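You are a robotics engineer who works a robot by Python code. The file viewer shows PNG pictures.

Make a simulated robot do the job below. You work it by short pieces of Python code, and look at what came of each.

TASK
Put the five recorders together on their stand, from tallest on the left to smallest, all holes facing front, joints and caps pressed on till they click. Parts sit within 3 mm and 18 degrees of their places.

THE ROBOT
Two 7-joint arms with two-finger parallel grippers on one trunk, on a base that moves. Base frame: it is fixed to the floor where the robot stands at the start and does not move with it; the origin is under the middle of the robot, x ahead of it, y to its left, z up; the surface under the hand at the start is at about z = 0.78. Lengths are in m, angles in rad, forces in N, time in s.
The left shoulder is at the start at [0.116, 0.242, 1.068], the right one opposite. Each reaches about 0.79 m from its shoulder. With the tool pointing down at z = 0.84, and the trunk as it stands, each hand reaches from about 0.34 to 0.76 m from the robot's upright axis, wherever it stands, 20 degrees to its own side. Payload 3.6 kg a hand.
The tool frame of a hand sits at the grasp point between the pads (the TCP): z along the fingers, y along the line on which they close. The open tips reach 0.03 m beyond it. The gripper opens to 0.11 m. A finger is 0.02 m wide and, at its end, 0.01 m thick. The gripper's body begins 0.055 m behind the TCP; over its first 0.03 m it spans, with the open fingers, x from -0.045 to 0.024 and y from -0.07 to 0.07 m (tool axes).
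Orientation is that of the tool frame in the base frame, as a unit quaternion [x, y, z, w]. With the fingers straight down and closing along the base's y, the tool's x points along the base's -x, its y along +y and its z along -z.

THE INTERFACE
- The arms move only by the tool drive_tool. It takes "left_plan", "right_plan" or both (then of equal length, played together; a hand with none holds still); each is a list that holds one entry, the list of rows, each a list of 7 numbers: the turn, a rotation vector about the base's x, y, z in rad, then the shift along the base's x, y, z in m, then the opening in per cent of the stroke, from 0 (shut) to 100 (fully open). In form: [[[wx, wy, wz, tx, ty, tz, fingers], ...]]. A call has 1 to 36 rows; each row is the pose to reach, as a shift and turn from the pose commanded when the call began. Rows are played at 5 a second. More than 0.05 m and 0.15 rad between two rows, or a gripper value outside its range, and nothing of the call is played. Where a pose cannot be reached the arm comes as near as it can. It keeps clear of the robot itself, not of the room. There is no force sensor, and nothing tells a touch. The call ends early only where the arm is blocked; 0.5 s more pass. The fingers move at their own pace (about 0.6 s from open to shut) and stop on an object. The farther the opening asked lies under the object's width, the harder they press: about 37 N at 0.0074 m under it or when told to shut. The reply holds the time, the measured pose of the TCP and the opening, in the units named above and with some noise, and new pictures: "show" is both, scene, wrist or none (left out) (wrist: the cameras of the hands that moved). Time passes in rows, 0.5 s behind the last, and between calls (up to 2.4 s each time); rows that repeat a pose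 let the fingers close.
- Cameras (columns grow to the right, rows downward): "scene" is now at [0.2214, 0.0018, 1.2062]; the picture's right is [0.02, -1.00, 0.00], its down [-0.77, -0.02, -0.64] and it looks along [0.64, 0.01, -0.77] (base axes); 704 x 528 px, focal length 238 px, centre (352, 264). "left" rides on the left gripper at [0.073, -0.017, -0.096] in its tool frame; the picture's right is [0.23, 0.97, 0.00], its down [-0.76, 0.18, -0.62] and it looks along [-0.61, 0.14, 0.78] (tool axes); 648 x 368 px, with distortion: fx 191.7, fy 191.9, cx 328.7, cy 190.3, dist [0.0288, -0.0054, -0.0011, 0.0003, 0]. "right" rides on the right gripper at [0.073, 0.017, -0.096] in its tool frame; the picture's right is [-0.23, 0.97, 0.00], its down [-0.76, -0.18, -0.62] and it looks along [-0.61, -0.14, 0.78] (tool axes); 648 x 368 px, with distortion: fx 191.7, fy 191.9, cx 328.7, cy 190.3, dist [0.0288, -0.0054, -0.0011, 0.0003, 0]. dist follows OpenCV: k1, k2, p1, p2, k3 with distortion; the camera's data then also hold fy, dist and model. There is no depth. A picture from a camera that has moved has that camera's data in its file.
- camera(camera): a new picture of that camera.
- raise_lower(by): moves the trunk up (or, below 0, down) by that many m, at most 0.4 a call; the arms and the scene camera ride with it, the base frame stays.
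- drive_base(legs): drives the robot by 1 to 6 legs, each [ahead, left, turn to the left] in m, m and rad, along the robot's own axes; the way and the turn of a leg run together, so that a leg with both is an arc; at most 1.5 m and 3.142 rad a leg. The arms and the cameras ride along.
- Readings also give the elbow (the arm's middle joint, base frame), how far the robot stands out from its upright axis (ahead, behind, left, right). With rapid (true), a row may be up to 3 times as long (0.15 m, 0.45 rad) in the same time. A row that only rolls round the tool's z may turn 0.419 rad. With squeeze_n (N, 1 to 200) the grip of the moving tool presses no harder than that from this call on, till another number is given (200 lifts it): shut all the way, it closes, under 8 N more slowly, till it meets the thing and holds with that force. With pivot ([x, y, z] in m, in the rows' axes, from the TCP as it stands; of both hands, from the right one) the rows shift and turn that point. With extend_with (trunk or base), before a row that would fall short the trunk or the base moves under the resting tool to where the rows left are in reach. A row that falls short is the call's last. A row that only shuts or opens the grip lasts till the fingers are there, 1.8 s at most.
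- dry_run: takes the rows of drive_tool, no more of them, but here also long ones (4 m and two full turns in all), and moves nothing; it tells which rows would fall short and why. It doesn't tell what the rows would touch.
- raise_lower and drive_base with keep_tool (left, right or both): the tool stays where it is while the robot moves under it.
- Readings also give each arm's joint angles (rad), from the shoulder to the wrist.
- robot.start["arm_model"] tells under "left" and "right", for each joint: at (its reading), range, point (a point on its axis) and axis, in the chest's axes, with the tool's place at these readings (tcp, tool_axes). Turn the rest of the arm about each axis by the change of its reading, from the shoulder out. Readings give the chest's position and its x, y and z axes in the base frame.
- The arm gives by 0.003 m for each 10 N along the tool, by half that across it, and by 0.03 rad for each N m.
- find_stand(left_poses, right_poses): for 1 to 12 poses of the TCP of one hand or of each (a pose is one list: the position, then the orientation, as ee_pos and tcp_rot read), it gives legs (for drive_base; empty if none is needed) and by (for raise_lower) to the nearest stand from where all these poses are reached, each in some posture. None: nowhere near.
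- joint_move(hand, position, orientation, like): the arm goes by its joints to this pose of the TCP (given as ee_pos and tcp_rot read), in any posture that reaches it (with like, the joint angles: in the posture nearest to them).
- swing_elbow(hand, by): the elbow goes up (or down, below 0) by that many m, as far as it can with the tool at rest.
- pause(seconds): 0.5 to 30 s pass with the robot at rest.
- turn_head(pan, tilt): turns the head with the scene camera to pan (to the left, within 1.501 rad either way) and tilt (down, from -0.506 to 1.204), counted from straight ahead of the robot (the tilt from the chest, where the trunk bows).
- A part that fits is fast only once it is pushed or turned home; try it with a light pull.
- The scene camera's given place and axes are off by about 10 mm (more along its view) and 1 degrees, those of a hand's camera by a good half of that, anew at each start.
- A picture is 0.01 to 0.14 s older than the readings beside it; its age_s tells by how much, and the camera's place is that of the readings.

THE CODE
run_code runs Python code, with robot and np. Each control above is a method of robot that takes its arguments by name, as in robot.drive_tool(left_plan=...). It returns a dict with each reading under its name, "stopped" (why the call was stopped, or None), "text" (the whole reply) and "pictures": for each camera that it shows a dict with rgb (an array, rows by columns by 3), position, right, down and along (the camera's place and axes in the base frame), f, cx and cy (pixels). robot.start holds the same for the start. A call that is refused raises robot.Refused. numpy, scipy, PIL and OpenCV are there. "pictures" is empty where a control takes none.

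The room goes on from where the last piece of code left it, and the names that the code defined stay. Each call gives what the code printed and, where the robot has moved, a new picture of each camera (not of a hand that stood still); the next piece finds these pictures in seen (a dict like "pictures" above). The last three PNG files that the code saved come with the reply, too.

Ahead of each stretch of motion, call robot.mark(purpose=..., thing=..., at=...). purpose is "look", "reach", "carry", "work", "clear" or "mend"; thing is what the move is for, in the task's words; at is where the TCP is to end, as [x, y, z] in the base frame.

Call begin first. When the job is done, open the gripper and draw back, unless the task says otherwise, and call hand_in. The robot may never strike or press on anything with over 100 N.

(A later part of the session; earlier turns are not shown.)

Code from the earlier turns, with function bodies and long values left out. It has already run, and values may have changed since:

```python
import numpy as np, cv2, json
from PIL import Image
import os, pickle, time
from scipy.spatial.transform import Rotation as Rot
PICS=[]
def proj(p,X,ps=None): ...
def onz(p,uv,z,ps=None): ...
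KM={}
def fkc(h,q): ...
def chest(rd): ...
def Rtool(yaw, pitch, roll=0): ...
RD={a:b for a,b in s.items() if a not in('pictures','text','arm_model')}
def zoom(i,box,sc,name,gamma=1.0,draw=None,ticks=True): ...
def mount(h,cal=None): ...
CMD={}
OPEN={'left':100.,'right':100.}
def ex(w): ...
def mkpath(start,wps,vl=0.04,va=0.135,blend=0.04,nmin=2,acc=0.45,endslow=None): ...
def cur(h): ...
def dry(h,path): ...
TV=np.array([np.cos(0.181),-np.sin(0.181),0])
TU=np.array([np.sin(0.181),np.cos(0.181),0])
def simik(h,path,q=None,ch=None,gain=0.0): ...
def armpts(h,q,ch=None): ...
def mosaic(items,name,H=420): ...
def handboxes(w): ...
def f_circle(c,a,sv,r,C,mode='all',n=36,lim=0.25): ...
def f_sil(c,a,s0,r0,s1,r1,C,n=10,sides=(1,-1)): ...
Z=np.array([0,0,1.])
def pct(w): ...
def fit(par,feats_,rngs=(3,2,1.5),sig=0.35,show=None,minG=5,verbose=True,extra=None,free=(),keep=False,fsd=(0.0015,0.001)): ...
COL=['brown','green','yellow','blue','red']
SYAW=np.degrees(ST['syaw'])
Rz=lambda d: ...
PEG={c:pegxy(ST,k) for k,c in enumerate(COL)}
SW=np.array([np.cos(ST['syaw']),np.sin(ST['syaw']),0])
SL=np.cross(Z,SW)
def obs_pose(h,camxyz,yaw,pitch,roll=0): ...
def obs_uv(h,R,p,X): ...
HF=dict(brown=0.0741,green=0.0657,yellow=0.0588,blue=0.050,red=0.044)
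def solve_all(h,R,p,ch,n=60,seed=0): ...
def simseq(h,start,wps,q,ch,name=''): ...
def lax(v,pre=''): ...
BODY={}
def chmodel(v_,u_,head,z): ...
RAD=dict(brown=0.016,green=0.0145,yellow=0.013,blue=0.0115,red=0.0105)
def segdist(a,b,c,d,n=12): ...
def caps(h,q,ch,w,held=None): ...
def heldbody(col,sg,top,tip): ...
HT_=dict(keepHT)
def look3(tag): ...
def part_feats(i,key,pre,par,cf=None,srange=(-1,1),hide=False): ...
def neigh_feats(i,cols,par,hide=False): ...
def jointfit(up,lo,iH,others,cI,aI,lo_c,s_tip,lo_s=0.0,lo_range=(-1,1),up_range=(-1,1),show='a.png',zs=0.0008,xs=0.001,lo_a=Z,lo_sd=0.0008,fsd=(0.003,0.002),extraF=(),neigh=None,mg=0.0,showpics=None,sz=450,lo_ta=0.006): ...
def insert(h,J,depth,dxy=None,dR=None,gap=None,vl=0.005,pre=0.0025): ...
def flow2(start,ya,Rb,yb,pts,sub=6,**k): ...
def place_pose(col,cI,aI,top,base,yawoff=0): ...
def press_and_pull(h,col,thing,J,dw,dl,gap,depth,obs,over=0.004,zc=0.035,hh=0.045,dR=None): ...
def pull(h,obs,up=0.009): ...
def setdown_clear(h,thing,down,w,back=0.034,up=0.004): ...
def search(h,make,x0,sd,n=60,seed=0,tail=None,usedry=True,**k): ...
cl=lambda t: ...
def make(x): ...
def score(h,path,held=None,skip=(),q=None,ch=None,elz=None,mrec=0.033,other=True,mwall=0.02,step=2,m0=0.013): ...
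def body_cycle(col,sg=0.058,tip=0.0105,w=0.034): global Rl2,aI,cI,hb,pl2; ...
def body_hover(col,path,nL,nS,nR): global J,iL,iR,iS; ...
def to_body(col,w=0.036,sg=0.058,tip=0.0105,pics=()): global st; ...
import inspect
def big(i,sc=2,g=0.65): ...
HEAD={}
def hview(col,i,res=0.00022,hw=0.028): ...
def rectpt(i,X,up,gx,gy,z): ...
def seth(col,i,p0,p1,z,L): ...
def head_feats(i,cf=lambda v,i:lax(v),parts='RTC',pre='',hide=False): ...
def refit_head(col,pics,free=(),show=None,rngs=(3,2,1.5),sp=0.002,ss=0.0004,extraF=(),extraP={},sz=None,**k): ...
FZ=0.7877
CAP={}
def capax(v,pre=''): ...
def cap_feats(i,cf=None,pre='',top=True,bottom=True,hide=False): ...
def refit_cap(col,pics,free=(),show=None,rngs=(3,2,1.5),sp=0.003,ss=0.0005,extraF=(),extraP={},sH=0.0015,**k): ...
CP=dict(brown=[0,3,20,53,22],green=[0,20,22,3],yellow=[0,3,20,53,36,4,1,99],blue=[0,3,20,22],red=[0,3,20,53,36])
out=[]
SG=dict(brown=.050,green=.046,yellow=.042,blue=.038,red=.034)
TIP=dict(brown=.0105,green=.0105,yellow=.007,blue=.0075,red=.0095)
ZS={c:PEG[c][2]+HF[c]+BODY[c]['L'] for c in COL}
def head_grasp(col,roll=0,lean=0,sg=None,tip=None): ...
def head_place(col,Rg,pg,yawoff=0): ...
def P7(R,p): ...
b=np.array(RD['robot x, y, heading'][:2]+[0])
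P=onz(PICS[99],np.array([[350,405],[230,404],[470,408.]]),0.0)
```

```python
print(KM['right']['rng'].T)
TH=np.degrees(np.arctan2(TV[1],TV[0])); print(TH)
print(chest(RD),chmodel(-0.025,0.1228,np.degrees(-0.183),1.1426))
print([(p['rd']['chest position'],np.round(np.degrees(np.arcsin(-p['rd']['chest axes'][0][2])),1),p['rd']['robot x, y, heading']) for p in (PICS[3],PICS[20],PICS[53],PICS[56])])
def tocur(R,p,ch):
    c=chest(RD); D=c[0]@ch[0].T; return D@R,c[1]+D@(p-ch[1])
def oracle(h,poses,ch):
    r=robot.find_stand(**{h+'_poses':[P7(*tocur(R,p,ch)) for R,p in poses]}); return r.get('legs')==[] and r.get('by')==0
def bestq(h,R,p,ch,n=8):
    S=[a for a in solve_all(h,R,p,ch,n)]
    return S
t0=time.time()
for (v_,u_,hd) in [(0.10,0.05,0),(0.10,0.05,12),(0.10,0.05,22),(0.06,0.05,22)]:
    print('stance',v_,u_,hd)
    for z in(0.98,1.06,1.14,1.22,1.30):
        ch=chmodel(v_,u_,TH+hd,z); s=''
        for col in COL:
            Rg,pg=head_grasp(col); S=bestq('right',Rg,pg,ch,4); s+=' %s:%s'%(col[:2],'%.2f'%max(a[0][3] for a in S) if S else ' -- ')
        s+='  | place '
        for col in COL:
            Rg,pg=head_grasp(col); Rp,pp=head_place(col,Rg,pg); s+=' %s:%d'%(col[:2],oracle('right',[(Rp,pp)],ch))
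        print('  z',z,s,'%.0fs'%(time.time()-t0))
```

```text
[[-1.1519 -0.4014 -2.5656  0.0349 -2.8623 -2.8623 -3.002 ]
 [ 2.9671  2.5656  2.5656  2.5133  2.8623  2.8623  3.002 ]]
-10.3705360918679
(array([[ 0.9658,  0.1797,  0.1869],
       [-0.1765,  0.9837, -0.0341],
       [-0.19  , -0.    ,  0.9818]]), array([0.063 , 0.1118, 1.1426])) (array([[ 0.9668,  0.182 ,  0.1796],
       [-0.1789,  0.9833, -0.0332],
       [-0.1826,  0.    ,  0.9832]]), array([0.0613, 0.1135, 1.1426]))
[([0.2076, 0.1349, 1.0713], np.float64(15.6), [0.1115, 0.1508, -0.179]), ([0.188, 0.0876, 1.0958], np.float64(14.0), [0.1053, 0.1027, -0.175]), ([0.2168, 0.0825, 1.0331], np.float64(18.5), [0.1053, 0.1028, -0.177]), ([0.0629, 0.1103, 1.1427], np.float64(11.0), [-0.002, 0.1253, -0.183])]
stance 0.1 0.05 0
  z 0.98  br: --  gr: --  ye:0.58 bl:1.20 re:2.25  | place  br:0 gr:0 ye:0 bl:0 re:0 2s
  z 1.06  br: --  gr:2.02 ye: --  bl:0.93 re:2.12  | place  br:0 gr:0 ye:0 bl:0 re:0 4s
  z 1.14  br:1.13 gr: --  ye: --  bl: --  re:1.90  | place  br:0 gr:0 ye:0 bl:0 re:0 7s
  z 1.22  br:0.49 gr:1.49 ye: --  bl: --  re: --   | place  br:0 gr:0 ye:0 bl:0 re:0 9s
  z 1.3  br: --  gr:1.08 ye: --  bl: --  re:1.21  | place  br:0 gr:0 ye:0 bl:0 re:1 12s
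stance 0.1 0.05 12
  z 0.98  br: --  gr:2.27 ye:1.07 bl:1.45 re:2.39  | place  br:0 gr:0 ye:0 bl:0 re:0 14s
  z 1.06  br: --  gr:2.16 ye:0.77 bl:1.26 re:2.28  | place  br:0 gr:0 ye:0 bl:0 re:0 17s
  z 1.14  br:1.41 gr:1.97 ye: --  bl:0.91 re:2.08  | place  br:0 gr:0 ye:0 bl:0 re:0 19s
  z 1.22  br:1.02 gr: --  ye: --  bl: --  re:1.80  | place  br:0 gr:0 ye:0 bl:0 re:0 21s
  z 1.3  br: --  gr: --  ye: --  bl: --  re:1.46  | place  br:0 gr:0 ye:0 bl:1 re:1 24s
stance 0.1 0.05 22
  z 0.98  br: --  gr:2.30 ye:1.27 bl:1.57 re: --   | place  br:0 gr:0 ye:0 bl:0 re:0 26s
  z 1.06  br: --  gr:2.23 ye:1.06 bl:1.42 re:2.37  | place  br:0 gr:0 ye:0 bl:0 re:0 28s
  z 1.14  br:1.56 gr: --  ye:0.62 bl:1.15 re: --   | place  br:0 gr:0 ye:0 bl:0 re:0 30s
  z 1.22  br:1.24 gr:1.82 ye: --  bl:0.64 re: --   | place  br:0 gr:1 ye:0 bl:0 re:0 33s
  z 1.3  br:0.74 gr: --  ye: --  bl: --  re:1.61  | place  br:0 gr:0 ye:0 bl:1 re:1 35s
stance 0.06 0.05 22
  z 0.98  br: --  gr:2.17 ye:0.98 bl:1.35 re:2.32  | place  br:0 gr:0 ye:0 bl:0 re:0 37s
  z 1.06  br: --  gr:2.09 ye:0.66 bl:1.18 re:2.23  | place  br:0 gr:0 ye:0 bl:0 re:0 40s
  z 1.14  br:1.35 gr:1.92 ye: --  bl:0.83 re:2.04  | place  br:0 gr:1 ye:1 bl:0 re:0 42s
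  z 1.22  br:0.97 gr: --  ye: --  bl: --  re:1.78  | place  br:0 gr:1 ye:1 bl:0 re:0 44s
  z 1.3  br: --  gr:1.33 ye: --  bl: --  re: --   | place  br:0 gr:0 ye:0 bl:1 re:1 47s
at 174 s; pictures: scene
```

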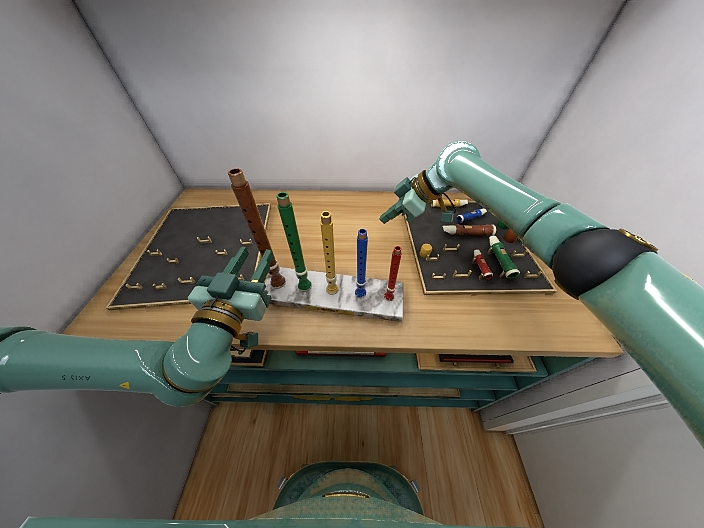

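```python
# does the oracle see the other arm?
for p_ in ([0.40,0.25,0.93],[0.40,0.15,0.93],[0.45,0.22,0.94]):
    print(p_,robot.find_stand(right_poses=[P7(Rtool(50,60),np.array(p_))])['text'].replace('\n',' '))
def elbowbend(h,R,p,ch):
    best=None
    for q5 in(2.0,0.5,-1.):
        for q7 in(-2,0,2):
            q,el,e=simik(h,[(R,p,0)]*4,np.array([1.3,0.4,-1.2,1.3,q5,-1.4,q7]),ch)[-1]
            if e<5e-4 and q[5]<0: return q[3]
    return None
PK={c:head_grasp(c) for c in COL}; PL={c:head_place(c,*PK[c]) for c in COL}
t0=time.time(); res={}
for hd in(12,22,32):
  for u_ in(0.03,0.09):
    for v_ in(0.0,0.03,0.06):
        s='hd %d u %.2f v %.2f'%(hd,u_,v_)
        for z in(1.06,1.14,1.22):
            ch=chmodel(v_,u_,TH+hd,z); b=[elbowbend('right',*PK[c],ch) for c in COL]; o=[oracle('right',[PL[c]],ch) for c in COL]; res[hd,u_,v_,z]=(b,o)
            s+=' | z%.2f '%z+' '.join('%.1f'%x if x else ' - ' for x in b)+' '+''.join(c[0].upper() if x else '.' for c,x in zip(('n','g','y','b','r'),o))
        print(s)
print(time.time()-t0)
```

```text
[0.4, 0.25, 0.93] legs: [] by: -0.1
[0.4, 0.15, 0.93] legs: [] by: 0.0
[0.45, 0.22, 0.94] legs: [] by: 0.0
hd 12 u 0.03 v 0.00 | z1.06 1.1 1.8  -   -  1.9 ..YB. | z1.14 0.6 1.6  -   -  1.7 .GYBR | z1.22  -  1.2  -   -  1.3 ...BR
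hd 12 u 0.03 v 0.03 | z1.06 1.3 1.9  -  0.7 2.0 ..Y.. | z1.14 1.0 1.7  -   -  1.8 .GY.. | z1.22  -  1.4  -   -  1.5 ...BR
hd 12 u 0.03 v 0.06 | z1.06 1.5 2.0  -  1.0 2.1 ..... | z1.14 1.2 1.8  -  0.4 1.9 ..Y.. | z1.22 0.6 1.5  -   -  1.6 .....
hd 12 u 0.09 v 0.00 | z1.06 1.0 1.7  -   -  1.8 .GY.. | z1.14 0.4 1.5  -   -  1.6 NGYBR | z1.22  -  1.1  -   -  1.3 .GYBR
hd 12 u 0.09 v 0.03 | z1.06 1.2 1.8  -  0.5 2.0 .G... | z1.14 0.9 1.6  -   -  1.8 NGY.. | z1.22  -  1.3  -   -  1.5 .GYBR
hd 12 u 0.09 v 0.06 | z1.06 1.4 1.9  -  0.9 2.1 ..... | z1.14 1.1 1.8  -   -  1.9 .G... | z1.22 0.5 1.5  -   -  1.6 .GY..
hd 22 u 0.03 v 0.00 | z1.06 1.3 1.9  -  0.7 2.0 .GYB. | z1.14 1.0 1.7  -   -  1.8 .GYBR | z1.22  -  1.4  -   -  1.5 ..YBR
hd 22 u 0.03 v 0.03 | z1.06 1.5 2.0  -  1.0 2.1 .GY.. | z1.14 1.2 1.8  -  0.4 1.9 .GY.. | z1.22 0.7 1.6  -   -  1.7 ..YBR
hd 22 u 0.03 v 0.06 | z1.06 1.6 2.1 0.7 1.2  -  ..Y.. | z1.14 1.4 1.9  -  0.9 2.1 .GY.. | z1.22 1.0 1.7  -   -  1.8 ..YB.
hd 22 u 0.09 v 0.00 | z1.06 1.2 1.8  -  0.4 1.9 NGY.. | z1.14 0.8 1.6  -   -  1.8 NGYB. | z1.22  -  1.3  -   -  1.5 NGYBR
hd 22 u 0.09 v 0.03 | z1.06 1.4 1.9  -  0.8 2.1 .GY.. | z1.14 1.1 1.7  -   -  1.9 NGY.. | z1.22 0.5 1.5  -   -  1.6 NGYBR
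hd 22 u 0.09 v 0.06 | z1.06 1.5 2.0 0.6 1.1 2.2 .G... | z1.14 1.3 1.8  -  0.7 2.0 NG... | z1.22 0.9 1.6  -   -  1.7 NGY..
hd 32 u 0.03 v 0.00 | z1.06 1.4 1.9  -  0.9 2.1 NGYB. | z1.14 1.2 1.8  -  0.2 1.9 NGYBR | z1.22 0.7 1.5  -   -  1.7 .GYBR
hd 32 u 0.03 v 0.03 | z1.06 1.5 2.0 0.6 1.1 2.2 NGY.. | z1.14 1.3 1.9  -  0.8 2.0 NGY.. | z1.22 1.0 1.7  -   -  1.8 .GYBR
hd 32 u 0.03 v 0.06 | z1.06 1.7 2.2 0.9 1.3  -  .G... | z1.14 1.5 2.0 0.4 1.1 2.1 NGY.. | z1.22 1.2 1.8  -  0.5 1.9 .GYB.
hd 32 u 0.09 v 0.00 | z1.06 1.3 1.8  -  0.7 2.0 NGY.. | z1.14 1.0 1.7  -   -  1.8 NGY.. | z1.22 0.5 1.4  -   -  1.6 NGYBR
hd 32 u 0.09 v 0.03 | z1.06 1.4 1.9 0.3 1.0 2.1 NGY.. | z1.14 1.2 1.8  -  0.6 2.0 NGY.. | z1.22 0.9 1.6  -   -  1.7 NGYBR
hd 32 u 0.09 v 0.06 | z1.06 1.6 2.0 0.8 1.2 2.2 NG... | z1.14 1.4 1.9  -  0.9 2.1 NG... | z1.22 1.1 1.7  -   -  1.8 NGY..
130.82118964195251
at 174 s; pictures: scene
```

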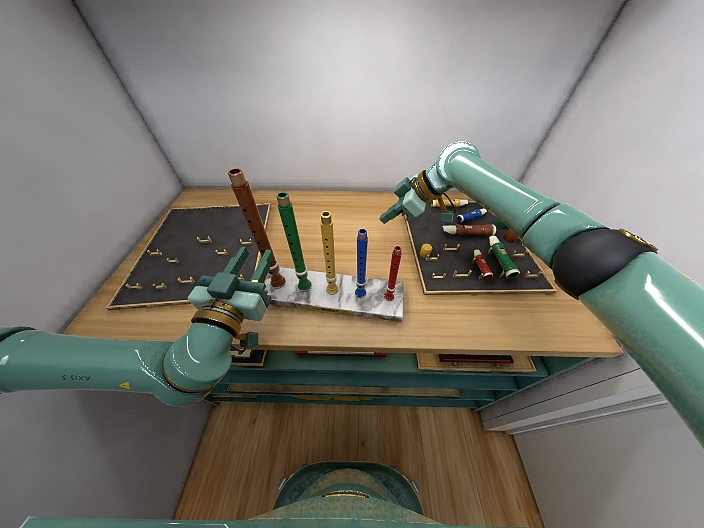

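```python
t0=time.time()
for hd,u_,v_ in[(22,0.08,0.03),(28,0.08,0.02),(28,0.07,0.04),(28,0.10,0.03)]:
    s='hd %d u %.2f v %.2f'%(hd,u_,v_)
    for z in(1.18,1.22,1.26,1.30):
        ch=chmodel(v_,u_,TH+hd,z); o=[oracle('right',[(PL[c][0],PL[c][1]+Z*0.03),(PL[c][0],PL[c][1]-SW*0.035)],ch) for c in COL]; o2=[oracle('right',[PL[c]],ch) for c in COL]
        s+=' | z%.2f '%z+''.join(c[0].upper() if x else c if y else '.' for c,x,y in zip(('n','g','y','b','r'),o,o2))
    for z in(0.96,1.02,1.08): 
        ch=chmodel(v_,u_,TH+hd,z); s+=' | z%.2f '%z+' '.join('%.1f'%x if x else ' - ' for x in [elbowbend('right',*PK[c],ch) for c in('yellow','blue')])
    print(s)
print(time.time()-t0)
```

```text
hd 22 u 0.08 v 0.03 | z1.18 NGy.. | z1.22 .GYbr | z1.26 .gYBR | z1.30 ..YBR | z0.96 0.7 1.1 | z1.02  -  1.0 | z1.08  -  0.8
hd 28 u 0.08 v 0.02 | z1.18 NGYbr | z1.22 NGYbr | z1.26 nGYBR | z1.30 .gYBR | z0.96 0.7 1.1 | z1.02 0.3 1.0 | z1.08  -  0.8
hd 28 u 0.07 v 0.04 | z1.18 NGy.. | z1.22 NGYbr | z1.26 .GYBR | z1.30 ..YBR | z0.96 0.9 1.3 | z1.02 0.7 1.2 | z1.08 0.2 1.0
hd 28 u 0.10 v 0.03 | z1.18 NGy.. | z1.22 NGybr | z1.26 NGYBR | z1.30 .GYBR | z0.96 0.7 1.1 | z1.02 0.5 1.0 | z1.08  -  0.8
56.691365003585815
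at 174 s; pictures: scene
```

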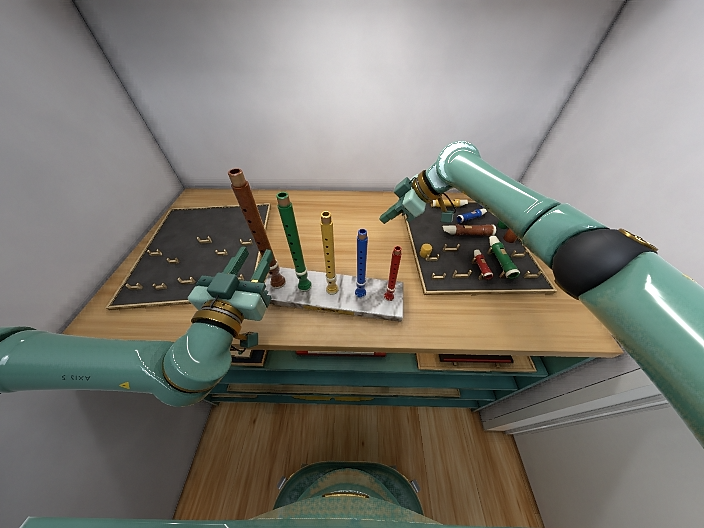

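```python
def T3(v_,u_,z): return TV*v_+TU*u_+Z*z
def tb(X): return np.round([X@TV,X@TU,X[2]],3)
b0=RD['robot x, y, heading']; v0_,u0_,h0_=np.array(b0[:2])@TV[:2],np.array(b0[:2])@TU[:2],np.degrees(b0[2])
S1=(0.03,0.08,TH+28)
chA=chmodel(v0_,u0_,h0_,1.1426); chB=chmodel(*S1,1.1426)
def rel(R,p,c_from,c_to):
    D=c_to[0]@c_from[0].T; return D@R,c_to[1]+D@(p-c_from[1])
def seeit(h,R,p,X,w=0.0):
    Rm,tm=mount(h); ps=(R@Rm,p+R@tm); i=98 if h=='left' else 100; uv=proj(PICS[i],X,ps); c=tm; x=(X-p)@R; d=x-c; occ=False
    for lo,hi in handboxes(w):
        t1=(lo-0.002-c)/d; t2=(hi+0.002-c)/d; tn=np.minimum(t1,t2).max(); tf=np.maximum(t1,t2).min(); occ|=(tn<tf)&(tn<1)&(tf>0)
    dd=ps[1]-X; dd[2]=0; rt=np.cross(Z,dd)/np.linalg.norm(dd); mmpx=1/np.linalg.norm(proj(PICS[i],X+rt*0.001,ps)-uv)
    return '%s%s %.1fmm'%(np.round(uv).astype(int).tolist(),'X' if occ else '',mmpx)
for yaw,pit in[(-35,60),(-45,55),(-45,65)]:
    Ro,po=obs_pose('left',T3(0.35,0.54,1.05),yaw,pit); print(yaw,pit,'tcp',tb(po))
    for c,dz in zip(COL,(0.03,0.03,0.13,0.13,0.13)):
        X=PEG[c].copy(); X[2]=ZS[c]+0.02; print('   ',c,seeit('left',Ro,po+Z*dz,X),seeit('left',Ro,po+Z*dz,X-Z*0.06),seeit('left',Ro,po+Z*dz,X+Z*0.05))
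    Rc_,pc_=rel(Ro,po,chB,chA); st=cur('left'); print('  now',tb(pc_))
    e,q=simseq('left',st,[(st[0],st[1]-SW*0.015+SL*0.02+Z*0.01,st[2]),(Rc_,pc_,0)],None,chest(RD),'park')
    pa=mkpath(st,[(st[0],st[1]-SW*0.015+SL*0.02+Z*0.01,st[2]),(Rc_,pc_,0)]); print(score('left',pa)[2],dry('left',pa))
    print({k:tb(x).tolist() for k,x in armpts('left',q,chB).items()})
```

```text
-35 60 tcp [0.471 0.506 1.072]
    brown [163, 139] 0.8mm [167, 80] 0.7mm [160, 184] 0.8mm
    green [113, 99] 0.7mm [114, 40] 0.6mm [111, 144] 0.7mm
    yellow [65, -34] 0.6mm [67, -99] 0.6mm [65, 17] 0.6mm
    blue [22, -65] 0.6mm [26, -124] 0.5mm [21, -16] 0.6mm
    red [-15, -86] 0.5mm [-18, -148] 0.4mm [-17, -40] 0.6mm
  now [0.565 0.291 1.072]
park n 10 err 0.0001 wall 0.049 elbz 1.03 lim j3 0.03 dqmax 0.77 [ 2.52  0.79 -2.53  1.84 -0.02  0.24  1.81] [0.34 0.52 1.28]
{'viol': 0.047, 'tab': 0.062, 'wall': 0.053, 'arm': 0.261, 'lim': 0.03, 'dq': 0.77, 'n': 10, 'elb': array([0.34, 0.52, 1.28]), 'prof': [13, -12, -23, -9, -9, -9]} every row is in reach
{'elbow': [0.055, 0.604, 1.283], 'wrist': [0.32, 0.574, 1.17], 'j6': [0.258, 0.623, 1.126], 'cam': [0.355, 0.559, 1.056], 'tcp': [0.47, 0.506, 1.075]}
-45 55 tcp [0.464 0.485 1.061]
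    brown [214, 166] 1.1mm [221, 118] 1.0mm [208, 205] 1.1mm
    green [180, 136] 1.0mm [185, 91] 1.0mm [175, 172] 1.0mm
    yellow [158, 41] 0.9mm [163, -4] 0.9mm [154, 77] 1.0mm
    blue [131, 23] 0.9mm [136, -19] 0.9mm [127, 57] 1.0mm
    red [107, 10] 0.9mm [112, -29] 0.9mm [104, 42] 1.0mm
  now [0.549 0.275 1.061]
park n 11 err 0.0469 wall 0.047 elbz 1.03 lim j4 0.07 dqmax 0.30 [ 2.43  0.81 -2.46  1.98  0.93  0.02  0.82] [0.35 0.52 1.26]
{} every row is in reach
{'elbow': [0.06, 0.612, 1.264], 'wrist': [0.31, 0.537, 1.139], 'j6': [0.229, 0.522, 1.104], 'cam': [0.354, 0.527, 1.027], 'tcp': [0.466, 0.469, 1.053]}
-45 65 tcp [0.461 0.487 1.082]
    brown [218, 130] 1.0mm [221, 76] 0.9mm [216, 169] 1.1mm
    green [181, 95] 1.0mm [181, 43] 0.9mm [180, 135] 1.0mm
    yellow [145, -21] 0.8mm [144, -83] 0.7mm [146, 26] 0.9mm
    blue [112, -45] 0.8mm [110, -104] 0.7mm [114, 0] 0.8mm
    red [84, -62] 0.8mm [82, -116] 0.8mm [86, -19] 0.8mm
  now [0.547 0.279 1.082]
park n 11 err 0.0002 wall 0.045 elbz 1.03 lim j3 0.04 dqmax 0.26 [ 2.5   0.81 -2.52  1.82  0.23  0.44  1.36] [0.34 0.52 1.27]
{'viol': 0.043, 'tab': 0.06, 'wall': 0.049, 'arm': 0.257, 'lim': 0.04, 'dq': 0.26, 'n': 11, 'elb': array([0.34, 0.52, 1.27]), 'prof': [15, -1, -12, -24, -5, 0]} every row is in reach
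{'elbow': [0.052, 0.608, 1.276], 'wrist': [0.318, 0.585, 1.166], 'j6': [0.249, 0.613, 1.115], 'cam': [0.358, 0.558, 1.055], 'tcp': [0.46, 0.487, 1.086]}
at 174 s; pictures: scene
```

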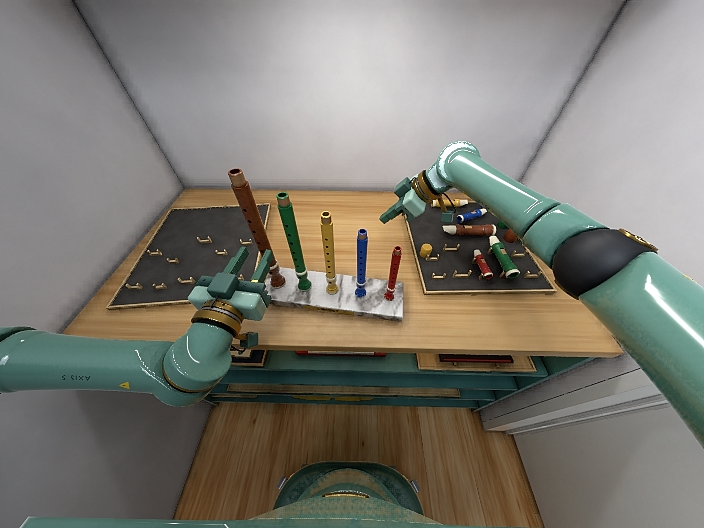

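```python
qL=np.array(RD['left_joint angles']); qR=np.array(RD['right_joint angles'])
# right arm with its tool kept during the base move
q=qR.copy(); 
for t in np.linspace(0,1,9)[1:]:
    ch=chmodel(v0_+(S1[0]-v0_)*t,u0_+(S1[1]-u0_)*t,h0_+(S1[2]-h0_)*t,1.1426); q=simik('right',[cur('right')],q,ch)[-1][0]
    A=armpts('right',q,ch); L_=armpts('left',qL,ch); print(round(t,2),np.round(q,2),'elb',tb(A['elbow']),'| left elb',tb(L_['elbow']),'tcp',tb(L_['tcp']))
qR1=q; stL=(*rel(*CMD['left'],chA,chB),OPEN['left'])
for cv,cu,cz in[(0.38,0.56,1.05),(0.44,0.56,1.05),(0.40,0.56,0.98),(0.46,0.52,1.05)]:
  for yaw,pit in[(-30,50),(-40,40),(-30,70),(-45,50)]:
    Ro,po=obs_pose('left',T3(cv,cu,cz),yaw,pit); pa=mkpath(stL,[(Ro,po,0)]); c,q,info=score('left',pa,q=qL,ch=chB,other=False)
    vis=[]
    for c_ in COL[:2]:
        X=PEG[c_].copy(); X[2]=ZS[c_]+0.02; vis.append(seeit('left',Ro,po+Z*0.03,X))
    print((cv,cu,cz,yaw,pit),np.round(q,2),{k:info[k] for k in('wall','lim','dq')} if info else None,tb(info['elb']) if info else '',vis)
```

```text
0.12 [ 1.4   0.47 -1.17  1.03  2.01 -1.31 -0.45] elb [ 0.363 -0.219  1.048] | left elb [0.201 0.616 1.028] tcp [0.441 0.331 0.943]
0.25 [ 1.37  0.6  -1.18  1.19  1.99 -1.27 -0.38] elb [ 0.375 -0.24   1.046] | left elb [0.177 0.623 1.028] tcp [0.434 0.354 0.943]
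0.38 [ 1.33  0.73 -1.17  1.32  1.96 -1.22 -0.31] elb [ 0.386 -0.257  1.047] | left elb [0.152 0.628 1.028] tcp [0.425 0.375 0.943]
0.5 [ 1.3   0.85 -1.17  1.44  1.94 -1.18 -0.26] elb [ 0.397 -0.272  1.05 ] | left elb [0.127 0.631 1.028] tcp [0.415 0.396 0.943]
0.62 [ 1.26  0.96 -1.16  1.55  1.92 -1.14 -0.22] elb [ 0.408 -0.284  1.055] | left elb [0.101 0.633 1.028] tcp [0.403 0.415 0.943]
0.75 [ 1.22  1.08 -1.15  1.64  1.91 -1.08 -0.19] elb [ 0.418 -0.295  1.063] | left elb [0.075 0.632 1.028] tcp [0.389 0.433 0.943]
0.88 [ 1.18  1.19 -1.14  1.73  1.89 -1.02 -0.16] elb [ 0.429 -0.303  1.073] | left elb [0.048 0.629 1.028] tcp [0.374 0.45  0.943]
1.0 [ 1.13  1.31 -1.14  1.82  1.88 -0.95 -0.15] elb [ 0.439 -0.31   1.087] | left elb [0.021 0.624 1.028] tcp [0.358 0.465 0.943]
(0.38, 0.56, 1.05, -30, 50) [ 2.19  0.81 -2.11  1.63  2.21 -0.57 -0.11] {'wall': 0.051, 'lim': 0.14, 'dq': 1.0} [0.091 0.616 1.23 ] ['[62, 162] 0.5mm', '[1, 115] 0.5mm']
(0.38, 0.56, 1.05, -40, 40) [ 2.17  0.73 -2.1   1.55  2.41 -0.81 -0.26] {'wall': 0.051, 'lim': 0.14, 'dq': 0.94} [0.112 0.61  1.23 ] ['[131, 212]X 0.7mm', '[96, 178] 0.7mm']
(0.38, 0.56, 1.05, -30, 70) [ 2.36  0.86 -2.36  1.74  0.27  0.18  1.5 ] {'wall': 0.049, 'lim': 0.15, 'dq': 0.32} [0.059 0.621 1.25 ] ['[67, 78] 0.5mm', '[-15, 18] 0.4mm']
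(0.38, 0.56, 1.05, -45, 50) [ 2.43  0.6  -2.55  1.59 -0.15  0.58  1.73] {'wall': 0.051, 'lim': 0.01, 'dq': 0.68} [0.108 0.579 1.29 ] ['[173, 179] 0.9mm', '[141, 147] 0.9mm']
(0.44, 0.56, 1.05, -30, 50) [ 2.04  0.64 -1.95  1.35  2.29 -0.68 -0.18] {'wall': 0.053, 'lim': 0.16, 'dq': 1.2} [0.145 0.596 1.2  ] ['[-90, 141] 0.3mm', '[-167, 74] 0.2mm']
(0.44, 0.56, 1.05, -40, 40) [ 2.03  0.56 -1.95  1.24  2.46 -0.93 -0.3 ] {'wall': 0.054, 'lim': 0.14, 'dq': 1.1} [0.167 0.59  1.2  ] ['[26, 201] 0.4mm', '[-5, 156] 0.4mm']
(0.44, 0.56, 1.05, -30, 70) [ 2.22  0.7  -2.26  1.5   0.16  0.25  1.61] {'wall': 0.052, 'lim': 0.16, 'dq': 0.29} [0.114 0.6   1.24 ] ['[-85, 52] 0.2mm', '[-217, -41] 0.2mm']
(0.44, 0.56, 1.05, -45, 50) [ 2.29  0.46 -2.47  1.3  -0.16  0.7   1.73] {'wall': 0.053, 'lim': 0.06, 'dq': 0.62} [0.162 0.558 1.27 ] ['[92, 167] 0.5mm', '[60, 128] 0.6mm']
(0.4, 0.56, 0.98, -30, 50) [ 2.26  0.56 -2.55  1.54 -0.05  0.25  1.9 ] {'wall': 0.053, 'lim': 0.02, 'dq': 0.65} [0.137 0.584 1.25 ] ['[1, 248] 0.4mm', '[-62, 191] 0.4mm']
(0.4, 0.56, 0.98, -40, 40) [ 1.96  0.68 -2.01  1.46  2.28 -0.74 -0.3 ] {'wall': 0.053, 'lim': 0.03, 'dq': 1.06} [0.133 0.604 1.18 ] ['[71, 290]X 0.5mm', '[37, 241] 0.6mm']
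(0.4, 0.56, 0.98, -30, 70) [ 1.98  0.88 -2.05  1.65 -0.21  0.13  1.8 ] {'wall': 0.051, 'lim': 0.16, 'dq': 0.32} [0.077 0.634 1.17 ] ['[48, 163] 0.5mm', '[-33, 107] 0.4mm']
(0.4, 0.56, 0.98, -45, 50) [ 2.22  0.57 -2.48  1.5  -0.09  0.5   1.63] {'wall': 0.053, 'lim': 0.05, 'dq': 0.3} [0.137 0.584 1.24 ] ['[137, 241]X 0.7mm', '[106, 201] 0.7mm']
(0.46, 0.52, 1.05, -30, 50) [ 2.05  0.55 -1.96  1.35  2.19 -0.63 -0.05] {'wall': 0.056, 'lim': 0.16, 'dq': 0.99} [0.167 0.59  1.21 ] ['[-144, 137] 0.2mm', '[-244, 50] 0.1mm']
(0.46, 0.52, 1.05, -40, 40) [ 2.03  0.47 -1.96  1.24  2.42 -0.89 -0.22] {'wall': 0.056, 'lim': 0.16, 'dq': 0.99} [0.18  0.572 1.21 ] ['[-7, 200] 0.3mm', '[-39, 145] 0.4mm']
(0.46, 0.52, 1.05, -30, 70) [ 2.21  0.61 -2.24  1.51  0.27  0.14  1.6 ] {'wall': 0.055, 'lim': 0.16, 'dq': 0.28} [0.135 0.594 1.24 ] ['[-140, 45] 0.2mm', '[-321, -80] 0.1mm']
(0.46, 0.52, 1.05, -45, 50) [ 2.31  0.34 -2.5   1.31 -0.03  0.62  1.74] {'wall': 0.055, 'lim': 0.04, 'dq': 0.39} [0.187 0.532 1.28 ] ['[67, 166] 0.4mm', '[32, 118] 0.4mm']
at 174 s; pictures: none, as the robot has not moved
```

```python
def visinfo(h,R,p,X,w=0.0):
    Rm,tm=mount(h); ps=(R@Rm,p+R@tm); i=98 if h=='left' else 100; uv=proj(PICS[i],X,ps); c=tm; x=(X-p)@R; d=x-c; occ=False
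    for lo,hi in handboxes(w):
        t1=(lo-0.003-c)/d; t2=(hi+0.003-c)/d; tn=np.minimum(t1,t2).max(); tf=np.maximum(t1,t2).min(); occ|=(tn<tf)&(tn<1)&(tf>0)
    dd=ps[1]-X; dd[2]=0; dd/=np.linalg.norm(dd); rt=np.cross(Z,dd); mmpx=1/np.linalg.norm(proj(PICS[i],X+rt*0.001,ps)-uv)
    out=max(0,25-uv[0],uv[0]-625,20-uv[1])+(1000 if ((X-ps[1])@ps[0])[2]<0.03 else 0)
    return out/30+3*occ,mmpx,abs(dd@SL)
ya0=np.array([SYAW+28,90,0]); DZ=dict(brown=0.03,green=0.03,yellow=0.12,blue=0.12,red=0.12)
Rb_,pb_=PL['brown']; RH=[(pb_+Rb_@np.array(a)+Z*dz,r) for dz in(0,0.03) for a,r in[((0,0.06,-0.08),0.035),((0,-0.06,-0.08),0.035),((0,0,-0.16),0.05),((0,0,-0.24),0.1),((0.08,0,-0.11),0.035)]]
def obsmake(x):
    Ro,po=obs_pose('left',T3(*x[:3]),*x[3:6]); return Ro,po,flow2(stL,ya0,Ro,x[3:6],[((stL[1]+po)/2+T3(*x[6:9]),np.clip(x[9:12],0,1.1),0),(po,1)],blend=0.04,sub=3)
def obscost(x,verbose=False):
    Ro,po,pa=obsmake(x); c=0
    for col in COL:
        X=PEG[col].copy(); X[2]=ZS[col]+0.02
        for dz in(-0.04,0.03):
            o,mm,sn=visinfo('left',Ro,po+Z*DZ[col],X+Z*dz); c+=10*o+3*mm/sn
        if verbose: print('  ',col,round(o,2),round(mm,2),round(sn,2))
    if c>200: return c+500
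    c2,q,info=score('left',pa,q=qL,ch=chB,other=False,mwall=0.04,step=3); 
    if not info: return c+c2
    Q=np.array([a[0] for a in simik('left',pa,qL,chB)]); q6=np.abs(Q[:,5]).min(); le=np.minimum(q-KM['left']['rng'][:,0],KM['left']['rng'][:,1]-q).min()
    C=caps('left',q,chB,0); dm=min(segdist(a+Z*0.03,b+Z*0.03,P,P+Z*1e-4,5)-r-r2 for a,b,r in C.values() for P,r2 in RH); zl=min(min(a[2],b[2])-r for k,(a,b,r) in C.items() if k not in('upper','fore'))
    if verbose: print(info,np.round(q,2),'q6',q6,'dm',dm,'zl',zl)
    return c+c2+60*max(0,0.6-q6)+60*max(0,0.35-le)+600*max(0,0.06-dm)+600*max(0,1.0-zl)
rng=np.random.default_rng(0); x=np.array([0.37,0.55,1.12,-45,38,0,0.02,0,0,0.2,0.8,0.5]); sd=np.array([.03,.03,.03,8,8,15,.03,.02,.03,.2,.2,.2]); bc=obscost(x); t0=time.time()
while time.time()-t0<50:
    y=x+sd*rng.normal(size=12)*(rng.random(12)<0.4)*rng.choice([1,0.4]); c=obscost(y)
    if c<bc: x,bc=y,c
print(bc,np.round(x,2).tolist()); obscost(x,True); xobs=x.copy()
```

```text
41.72546842363521 [0.42, 0.57, 1.08, -42.76, 37.07, -0.54, 0.05, 0.01, -0.02, -0.0, 0.63, 0.77]
   brown 0.0 0.54 0.92
   green 0.0 0.58 0.94
   yellow 0.0 0.7 0.96
   blue 0.0 0.74 0.97
   red 0.0 0.79 0.98
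{'viol': 0.0, 'tab': 0.136, 'wall': 0.068, 'arm': 9.0, 'lim': 0.16, 'dq': 0.32, 'n': 14, 'elb': array([0.26, 0.56, 1.18]), 'prof': [99, 99, 99, 99, 99, 99]} [ 1.91  0.63 -1.65  1.27  2.31 -1.22 -0.14] q6 0.8214032020888444 dm 0.059829013600195075 zl 1.020504409258055
at 174 s; pictures: none, as the robot has not moved
```

```python
_oc=obscost
def obscost2(x,verbose=False):
    C=T3(*x[:3]); c=0
    for k in range(1,5):
        d=C-PEG[COL[k]]; d[2]=0; d/=np.linalg.norm(d); lat=abs(np.cross(d,PEG[COL[k-1]]-PEG[COL[k]])[2]); need=HEAD[COL[k]]['rr']+HEAD[COL[k-1]]['rr']+0.002; c+=3000*max(0,need-lat)
    if verbose: print('occl cost',c)
    return c+_oc(x,verbose)
x=xobs.copy(); x[0]=0.33; x[3]=-40; bc=obscost2(x); t0=time.time()
while time.time()-t0<55:
    y=x+sd*rng.normal(size=12)*(rng.random(12)<0.4)*rng.choice([1,0.4]); c=obscost2(y)
    if c<bc: x,bc=y,c
print(bc,np.round(x,2).tolist()); obscost2(x,True); xobs=x.copy()
# right arm: to the brown head, and on to its place
Rg,pg=PK['brown']; stR=cur('right'); w=0.042
pa=flow2(stR,(62,38,0),Rg,(81,0,0),[(pg+Z*0.11+SL*0.06,0.7,pct(w)),(pg+Z*0.055,1)],blend=0.03,endslow=0.3,sub=4)
c,qg,info=score('right',pa+[(Rg,pg,pct(w))],q=qR1,ch=chB,other=False); print(c,np.round(qg,2),info)
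```

```text
50.44245979228218 [0.33, 0.55, 1.11, -35.98, 30.08, -10.81, 0.08, 0.04, -0.08, 0.07, 1.62, 1.06]
occl cost 0
   brown 0.0 0.72 0.74
   green 0.0 0.68 0.82
   yellow 0.0 0.79 0.87
   blue 0.0 0.77 0.9
   red 0.06 0.77 0.93
{'viol': 0.0, 'tab': 0.144, 'wall': 0.06, 'arm': 9.0, 'lim': 0.15, 'dq': 0.23, 'n': 16, 'elb': array([0.19, 0.61, 1.18]), 'prof': [99, 99, 99, 99, 99, 99]} [ 1.91  0.87 -1.51  1.65  2.18 -1.45  0.46] q6 1.2560402657002758 dm 0.06636333302542566 zl 1.0369570610340764
15.485037380308663 [ 1.13  1.34 -1.19  1.19  2.   -1.55 -0.82] {'viol': 0.0, 'tab': 0.093, 'wall': 0.088, 'arm': 9.0, 'lim': 0.63, 'dq': 0.18, 'n': 12, 'elb': array([ 0.37, -0.39,  1.09]), 'prof': [99, 99, 99, 99, 99, 99, 99]}
at 174 s; pictures: none, as the robot has not moved
```

```python
def heldhead(col,sg=None,tip=None):
    v=HEAD[col]; sg=SG[col] if sg is None else sg; z=0.03-(TIP[col] if tip is None else tip); return ((sg-0.008,0,z),(sg-v['L']+0.012,0,z),v['rr'])
def emu(h,path,ch,pre=()):
    P=list(pre)+[(*tocur(R,p,ch),o) for R,p,o in path]; return dry(h,P)
pre=[(*tocur(*CMD['right'],chmodel(v0_+(S1[0]-v0_)*t,u0_+(S1[1]-u0_)*t,h0_+(S1[2]-h0_)*t,1.1426)),0) for t in(0.33,0.66,1.0)]
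Rp,pp=PL['brown']; ph=pp+Z*(BODY['brown']['t1']+0.007); st=(Rg,pg,0); hb=heldhead('brown')
def make(x):
    return flow2(st,(81,0,0),Rp,(SYAW,90,0),[(pg+Z*0.07,0.02),((pg+ph)/2+SW*x[0]+SL*x[1]+Z*x[2],np.clip(x[3:6],0,1.05)),(ph+SW*x[6]+SL*x[7]+Z*x[8],np.clip(x[9:12],0,1.0)),(ph+Z*0.015,1),(ph,1)],blend=0.03,endslow=0.3,sub=3)
for zc in(1.1426,1.19):
    ch=chmodel(*S1,zc); q0=simik('right',[(Rg,pg,0)]*3,qg,ch)[-1][0]
    path,q=search('right',make,[0,0,0.1,0.4,0.5,0.5,-0.01,-0.07,0.03,0.9,0.95,1],[.03,.03,.03,.15,.15,.1,.015,.02,.02,.08,.08,.08],n=60,tail=[(Rp,pp-Z*0.006,0)],held=hb,skip=('brown',),m0=0.025,q=q0,ch=ch,other=False,usedry=False)
    full=pa[1::2]+[(Rg,pg,0)]+path[1::2]+[(Rp,pp,0),(Rp,pp-SW*0.035,38)]
    print(zc,len(pre),len(full),emu('right',full,ch,pre))
    print({k:tb(x_).tolist() for k,x_ in armpts('right',q,ch).items()})
```

```text
cost 1036.4 {} [ 2.69 -0.4  -2.31  1.77  2.05 -1.94  2.99] x [-0.08, -0.1, 0.05, -0.23, 0.24, 0.47, -0.0, -0.15, -0.05, 0.9, 0.41, 0.74] 17s
1.1426 3 23 right hand would fall short: row 17, 18, 19, 20, 21, 22, 23, 24, 25, 26 (row 17: joint 4 at its end (1 is at the shoulder); short by 0.034 m and 0.244 rad; another posture of the arm reaches the last pose; with extend_with the robot looks for a place from which the rows are in reach)
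{'elbow': [0.311, 0.115, 1.353], 'wrist': [0.305, 0.322, 1.151], 'j6': [0.252, 0.249, 1.152], 'cam': [0.383, 0.307, 1.061], 'tcp': [0.492, 0.304, 1.128]}
cost 93.7 {'viol': 0.024, 'tab': 0.131, 'wall': 0.053, 'arm': 9.0, 'lim': 0.07, 'dq': 0.36, 'n': 24, 'elb': array([0.38, 0.01, 1.  ]), 'prof': [99, 99, 99, 99, 99, 99, 63, 43, 32, 8, 25, 28, 28]} [ 0.98 -0.15 -1.15  1.67  0.19 -2.75  2.23] x [0.02, -0.01, 0.08, 0.53, 0.54, 0.57, 0.03, -0.04, 0.01, 0.8, 0.95, 1.01] 14s
1.19 3 19 every row is in reach
{'elbow': [0.375, 0.074, 0.999], 'wrist': [0.293, 0.327, 1.114], 'j6': [0.242, 0.285, 1.052], 'cam': [0.382, 0.315, 1.034], 'tcp': [0.481, 0.302, 1.114]}
at 174 s; pictures: scene
```

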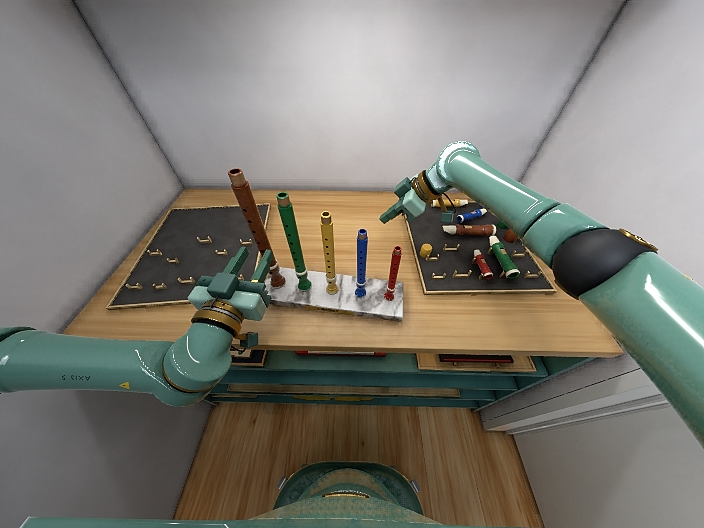

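```python
def armclear(h,q,ch,ht=None,parts=('upper','fore','j6','neck')):
    ht=ht or HT_; C=caps(h,q,ch,0.03); d=9
    for k in parts:
        a,b,r=C[k]; P=np.linspace(a,b,10)
        for col in COL:
            D=P-PEG[col]; D[:,2]-=np.clip(D[:,2],0,ht[col]-RAD[col]*0.5); d=min(d,np.linalg.norm(D,axis=1).min()-r-RAD[col])
    return d
def family(h,R,p,ch,q0,n=14,stp=0.12):
    q,el,e=simik(h,[(R,p,0)]*5,q0,ch)[-1]
    if e>5e-4: return []
    out=[q]
    for sg in(1,-1):
        qq=q.copy(); prev=None
        for k in range(n):
            pp,RR,pts,axs=fkc(h,qq); Jm=np.vstack([np.cross(axs,pp-pts).T,axs.T*0.2]); nv=np.linalg.svd(Jm)[2][-1]
            nv=nv*(sg*np.sign(nv[2]) if prev is None else np.sign(nv@prev)); prev=nv; qn,el,e=simik(h,[(R,p,0)],qq+nv*stp*1.5,ch)[-1]
            if e>5e-4 or limm(h,qn)<0.02: break
            qq=qn; out.append(qq) if sg>0 else out.insert(0,qq)
    return out
def limm(h,q): return np.minimum(q-KM[h]['rng'][:,0],KM[h]['rng'][:,1]-q).min()
qs=np.array([0.98,0.1,-1.15,1.67,0.19,-2.4,2.23])
for lean in(0,25):
    Rg,pg=head_grasp('brown',lean=lean); Rp,pp=head_place('brown',Rg,pg); print('lean',lean,'tool z',np.round(Rp[:,2],2),'pick z',np.round(Rg[:,2],2))
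    for S in[(0.03,0.08,28),(0.01,0.12,20),(0.0,0.15,15),(-0.025,0.123,0)]:
        for zc in(1.14,1.22,1.30):
            ch=chmodel(S[0],S[1],TH+S[2],zc); Fm=family('right',Rp,pp,ch,qs); b=elbowbend('right',Rg,pg,ch)
            print(' ',S,zc,'pick',b and round(b,1),'orc',int(oracle('right',[(Rp,pp),(Rp,pp-Rp[:,2]*0.035)],ch)),' '.join('%.2f:%d/%.1f'%(armpts('right',q,ch)['elbow'][2],armclear('right',q,ch)*1000,limm('right',q)) for q in Fm[::2]))
```

```text
lean 0 tool z [ 0.95 -0.31 -0.  ] pick z [ 0.    0.01 -1.  ]
  (0.03, 0.08, 28) 1.14 pick 1.2 orc 1 0.96:19/0.1 0.95:36/0.1 0.93:59/0.1
  (0.03, 0.08, 28) 1.22 pick 0.8 orc 1 1.04:41/0.1 1.02:48/0.2 1.01:62/0.2 1.00:80/0.2 0.99:89/0.1 0.98:89/0.0
  (0.03, 0.08, 28) 1.3 pick None orc 0 1.14:89/0.1 1.12:89/0.2 1.11:89/0.3 1.09:89/0.3 1.08:89/0.2 1.06:89/0.2 1.05:89/0.1 1.05:89/0.0
  (0.01, 0.12, 20) 1.14 pick 0.8 orc 1 0.97:21/0.1 0.96:35/0.2 0.95:55/0.1 0.93:80/0.1
  (0.01, 0.12, 20) 1.22 pick None orc 1 1.06:61/0.1 1.04:64/0.3 1.02:72/0.3 1.01:87/0.2 0.99:89/0.2 0.98:89/0.1
  (0.01, 0.12, 20) 1.3 pick None orc 0 1.17:89/0.1 1.15:89/0.3 1.13:89/0.3 1.11:89/0.3 1.09:89/0.3 1.07:89/0.2 1.06:89/0.2 1.05:89/0.1
  (0.0, 0.15, 15) 1.14 pick None orc 1 0.99:24/0.0 0.97:36/0.2 0.95:53/0.2 0.94:76/0.1 0.92:89/0.1
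  (0.0, 0.15, 15) 1.22 pick None orc 1 1.09:78/0.0 1.07:74/0.2 1.05:76/0.3 1.03:83/0.3 1.01:89/0.2 0.99:89/0.2 0.98:89/0.1 0.97:89/0.0
  (0.0, 0.15, 15) 1.3 pick None orc 0 1.21:89/0.0 1.18:89/0.2 1.15:89/0.3 1.12:89/0.3 1.10:89/0.3 1.08:89/0.3 1.06:89/0.2 1.05:89/0.2 1.04:89/0.1
  (-0.025, 0.123, 0) 1.14 pick None orc 0 
  (-0.025, 0.123, 0) 1.22 pick None orc 0 
  (-0.025, 0.123, 0) 1.3 pick None orc 0 
lean 25 tool z [ 0.86 -0.28 -0.42] pick z [-0.06 -0.41 -0.91]
  (0.03, 0.08, 28) 1.14 pick 1.3 orc 1 
  (0.03, 0.08, 28) 1.22 pick 0.9 orc 0 1.03:82/0.1 1.02:99/0.0
  (0.03, 0.08, 28) 1.3 pick None orc 1 1.13:104/0.1 1.11:104/0.2 1.10:104/0.2 1.09:104/0.1 1.08:104/0.1
  (0.01, 0.12, 20) 1.14 pick 1.0 orc 1 
  (0.01, 0.12, 20) 1.22 pick None orc 0 1.04:81/0.0 1.03:94/0.1 1.02:104/0.0
  (0.01, 0.12, 20) 1.3 pick None orc 1 1.37:104/0.0 1.32:104/0.0 1.28:104/0.1 1.23:104/0.1 1.18:104/0.2 1.15:104/0.2 1.13:104/0.3 1.11:104/0.2 1.09:104/0.2 1.08:104/0.1
  (0.0, 0.15, 15) 1.14 pick 0.7 orc 1 
  (0.0, 0.15, 15) 1.22 pick None orc 0 1.05:84/0.0 1.04:94/0.2 1.03:104/0.1 1.02:104/0.0
  (0.0, 0.15, 15) 1.3 pick None orc 1 1.39:104/0.1 1.35:104/0.1 1.30:104/0.1 1.25:104/0.2 1.20:104/0.3 1.16:104/0.3 1.13:104/0.3 1.11:104/0.3 1.09:104/0.2 1.08:104/0.1 1.07:104/0.0
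  (-0.025, 0.123, 0) 1.14 pick None orc 0 
  (-0.025, 0.123, 0) 1.22 pick None orc 0 
  (-0.025, 0.123, 0) 1.3 pick None orc 0
at 174 s; pictures: scene
```

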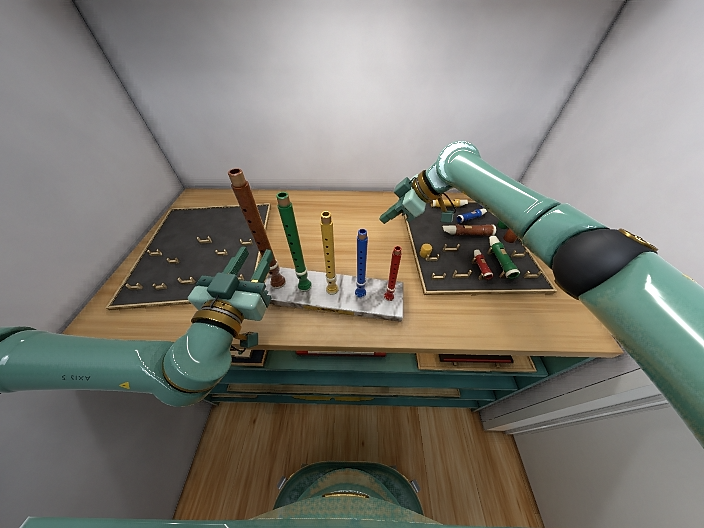

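```python
HTs={}
for k,col in enumerate(COL):
    HTs[col]={c:(ZS[c]-PEG[c][2]+HEAD[c]['L'] if j<k else HT_[c]) for j,c in enumerate(COL)}
for S in[(0.03,0.08,28),(0.02,0.11,24)]:
  for col,lean in(('brown',0),('brown',20),('green',0),('yellow',0),('blue',0),('red',0)):
    Rg,pg=head_grasp(col,lean=lean); Rp,pp=head_place(col,Rg,pg); s='%s %s %d'%(S,col,lean)
    for zc in(1.24,1.28,1.33,1.38,1.44):
        ch=chmodel(S[0],S[1],TH+S[2],zc); Fm=family('right',Rp,pp,ch,qs)
        good=[q for q in Fm if limm('right',q)>0.15 and armclear('right',q,ch,HTs[col])>0.06]
        s+=' | %.2f o%d%d n%d'%(zc,oracle('right',[(Rp,pp),(Rp,pp+Z*0.03)],ch),oracle('right',[(Rp,pp-Rp[:,2]*0.035)],ch),len(good))
    print(s)
```

```text
(0.03, 0.08, 28) brown 0 | 1.24 o10 n7 | 1.28 o00 n8 | 1.33 o00 n10 | 1.38 o00 n10 | 1.44 o00 n6
(0.03, 0.08, 28) brown 20 | 1.24 o11 n1 | 1.28 o11 n5 | 1.33 o00 n8 | 1.38 o00 n10 | 1.44 o00 n10
(0.03, 0.08, 28) green 0 | 1.24 o11 n8 | 1.28 o10 n12 | 1.33 o00 n13 | 1.38 o00 n14 | 1.44 o00 n12
(0.03, 0.08, 28) yellow 0 | 1.24 o11 n13 | 1.28 o11 n14 | 1.33 o11 n15 | 1.38 o11 n15 | 1.44 o00 n14
(0.03, 0.08, 28) blue 0 | 1.24 o10 n15 | 1.28 o11 n16 | 1.33 o11 n17 | 1.38 o11 n16 | 1.44 o00 n15
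(0.03, 0.08, 28) red 0 | 1.24 o10 n18 | 1.28 o11 n18 | 1.33 o11 n16 | 1.38 o11 n15 | 1.44 o00 n13
(0.02, 0.11, 24) brown 0 | 1.24 o11 n8 | 1.28 o10 n10 | 1.33 o00 n12 | 1.38 o00 n12 | 1.44 o00 n9
(0.02, 0.11, 24) brown 20 | 1.24 o11 n2 | 1.28 o11 n6 | 1.33 o10 n10 | 1.38 o00 n11 | 1.44 o00 n11
(0.02, 0.11, 24) green 0 | 1.24 o11 n10 | 1.28 o11 n13 | 1.33 o10 n15 | 1.38 o00 n15 | 1.44 o00 n13
(0.02, 0.11, 24) yellow 0 | 1.24 o11 n15 | 1.28 o11 n16 | 1.33 o11 n17 | 1.38 o11 n16 | 1.44 o00 n15
(0.02, 0.11, 24) blue 0 | 1.24 o11 n16 | 1.28 o11 n17 | 1.33 o11 n17 | 1.38 o11 n16 | 1.44 o00 n15
(0.02, 0.11, 24) red 0 | 1.24 o11 n17 | 1.28 o11 n17 | 1.33 o11 n16 | 1.38 o11 n15 | 1.44 o01 n13
at 174 s; pictures: scene
```

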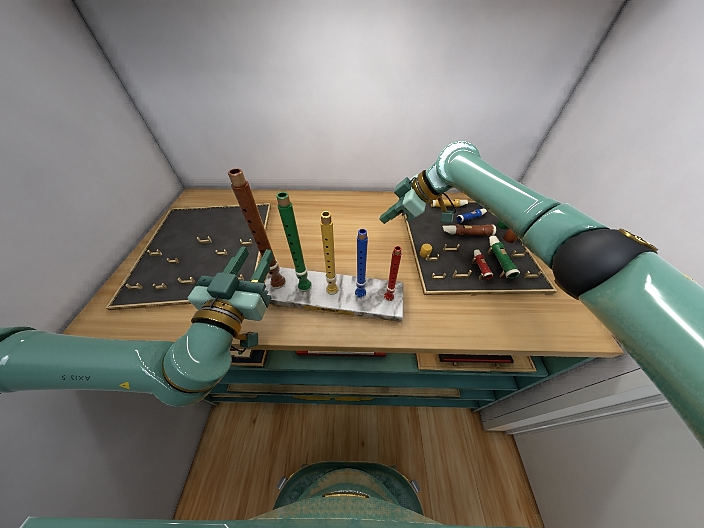

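```python
S1=(0.02,0.105,TH+24); chB=chmodel(*S1,1.1426); chH=chmodel(*S1,1.245)
q=qR.copy()
for t in np.linspace(0,1,7)[1:]:
    ch=chmodel(v0_+(S1[0]-v0_)*t,u0_+(S1[1]-u0_)*t,h0_+(S1[2]-h0_)*t,1.1426); q=simik('right',[cur('right')],q,ch)[-1][0]
    A=armpts('right',q,ch); L_=armpts('left',qL,ch); print(round(t,2),np.round(q,2),'elb',tb(A['elbow']),'clr %.3f'%armclear('right',q,ch),'| left elb',tb(L_['elbow']),'tcp',tb(L_['tcp']))
qR1=q; stL=(*rel(*CMD['left'],chA,chB),OPEN['left']); ya0=np.array([SYAW+24,90,0]); DZ=dict(brown=0.10,green=0.10,yellow=0.15,blue=0.15,red=0.15)
RH=[(P-Z*0.07,r) for P,r in RH]
import re
src=inspect.getsource(obscost).replace('1.0-zl','0.96-zl'); exec(src); _oc=obscost
x=xobs.copy(); x[2]-=0.06; bc=obscost2(x); t0=time.time()
while time.time()-t0<50:
    y=x+sd*rng.normal(size=12)*(rng.random(12)<0.4)*rng.choice([1,0.4]); c=obscost2(y)
    if c<bc: x,bc=y,c
print(bc,np.round(x,2).tolist()); obscost2(x,True); xobs=x.copy()
```

```text
0.17 [ 1.39  0.49 -1.17  1.05  2.01 -1.3  -0.44] elb [ 0.364 -0.22   1.048] clr 0.132 | left elb [0.197 0.62  1.028] tcp [0.44  0.338 0.943]
0.33 [ 1.35  0.65 -1.17  1.23  1.99 -1.26 -0.37] elb [ 0.376 -0.242  1.046] clr 0.130 | left elb [0.169 0.631 1.028] tcp [0.431 0.366 0.943]
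0.5 [ 1.31  0.79 -1.16  1.37  1.97 -1.21 -0.31] elb [ 0.387 -0.259  1.048] clr 0.129 | left elb [0.14  0.639 1.028] tcp [0.42  0.393 0.943]
0.67 [ 1.27  0.94 -1.15  1.5   1.96 -1.16 -0.27] elb [ 0.398 -0.273  1.053] clr 0.128 | left elb [0.11  0.645 1.028] tcp [0.407 0.419 0.943]
0.83 [ 1.22  1.08 -1.14  1.61  1.95 -1.1  -0.24] elb [ 0.408 -0.284  1.062] clr 0.127 | left elb [0.08  0.648 1.028] tcp [0.391 0.444 0.943]
1.0 [ 1.16  1.21 -1.12  1.71  1.94 -1.03 -0.23] elb [ 0.418 -0.293  1.075] clr 0.127 | left elb [0.049 0.649 1.028] tcp [0.374 0.467 0.943]
46.74895453537651 [0.34, 0.53, 1.09, -35.61, 27.75, -8.64, 0.13, -0.01, -0.06, 0.27, 2.16, 0.94]
occl cost 0
   brown 0.0 0.77 0.75
   green 0.0 0.73 0.83
   yellow 0.0 0.79 0.88
   blue 0.0 0.78 0.91
   red 0.0 0.78 0.93
{'viol': 0.0, 'tab': 0.138, 'wall': 0.043, 'arm': 9.0, 'lim': 0.15, 'dq': 0.25, 'n': 15, 'elb': array([0.22, 0.62, 1.18]), 'prof': [99, 99, 82, 99, 99, 99]} [ 1.93  0.88 -1.61  1.75  2.09 -1.38  0.55] q6 1.1855892391441851 dm 0.0623829989882104 zl 1.0086871412113374
at 174 s; pictures: none, as the robot has not moved
```

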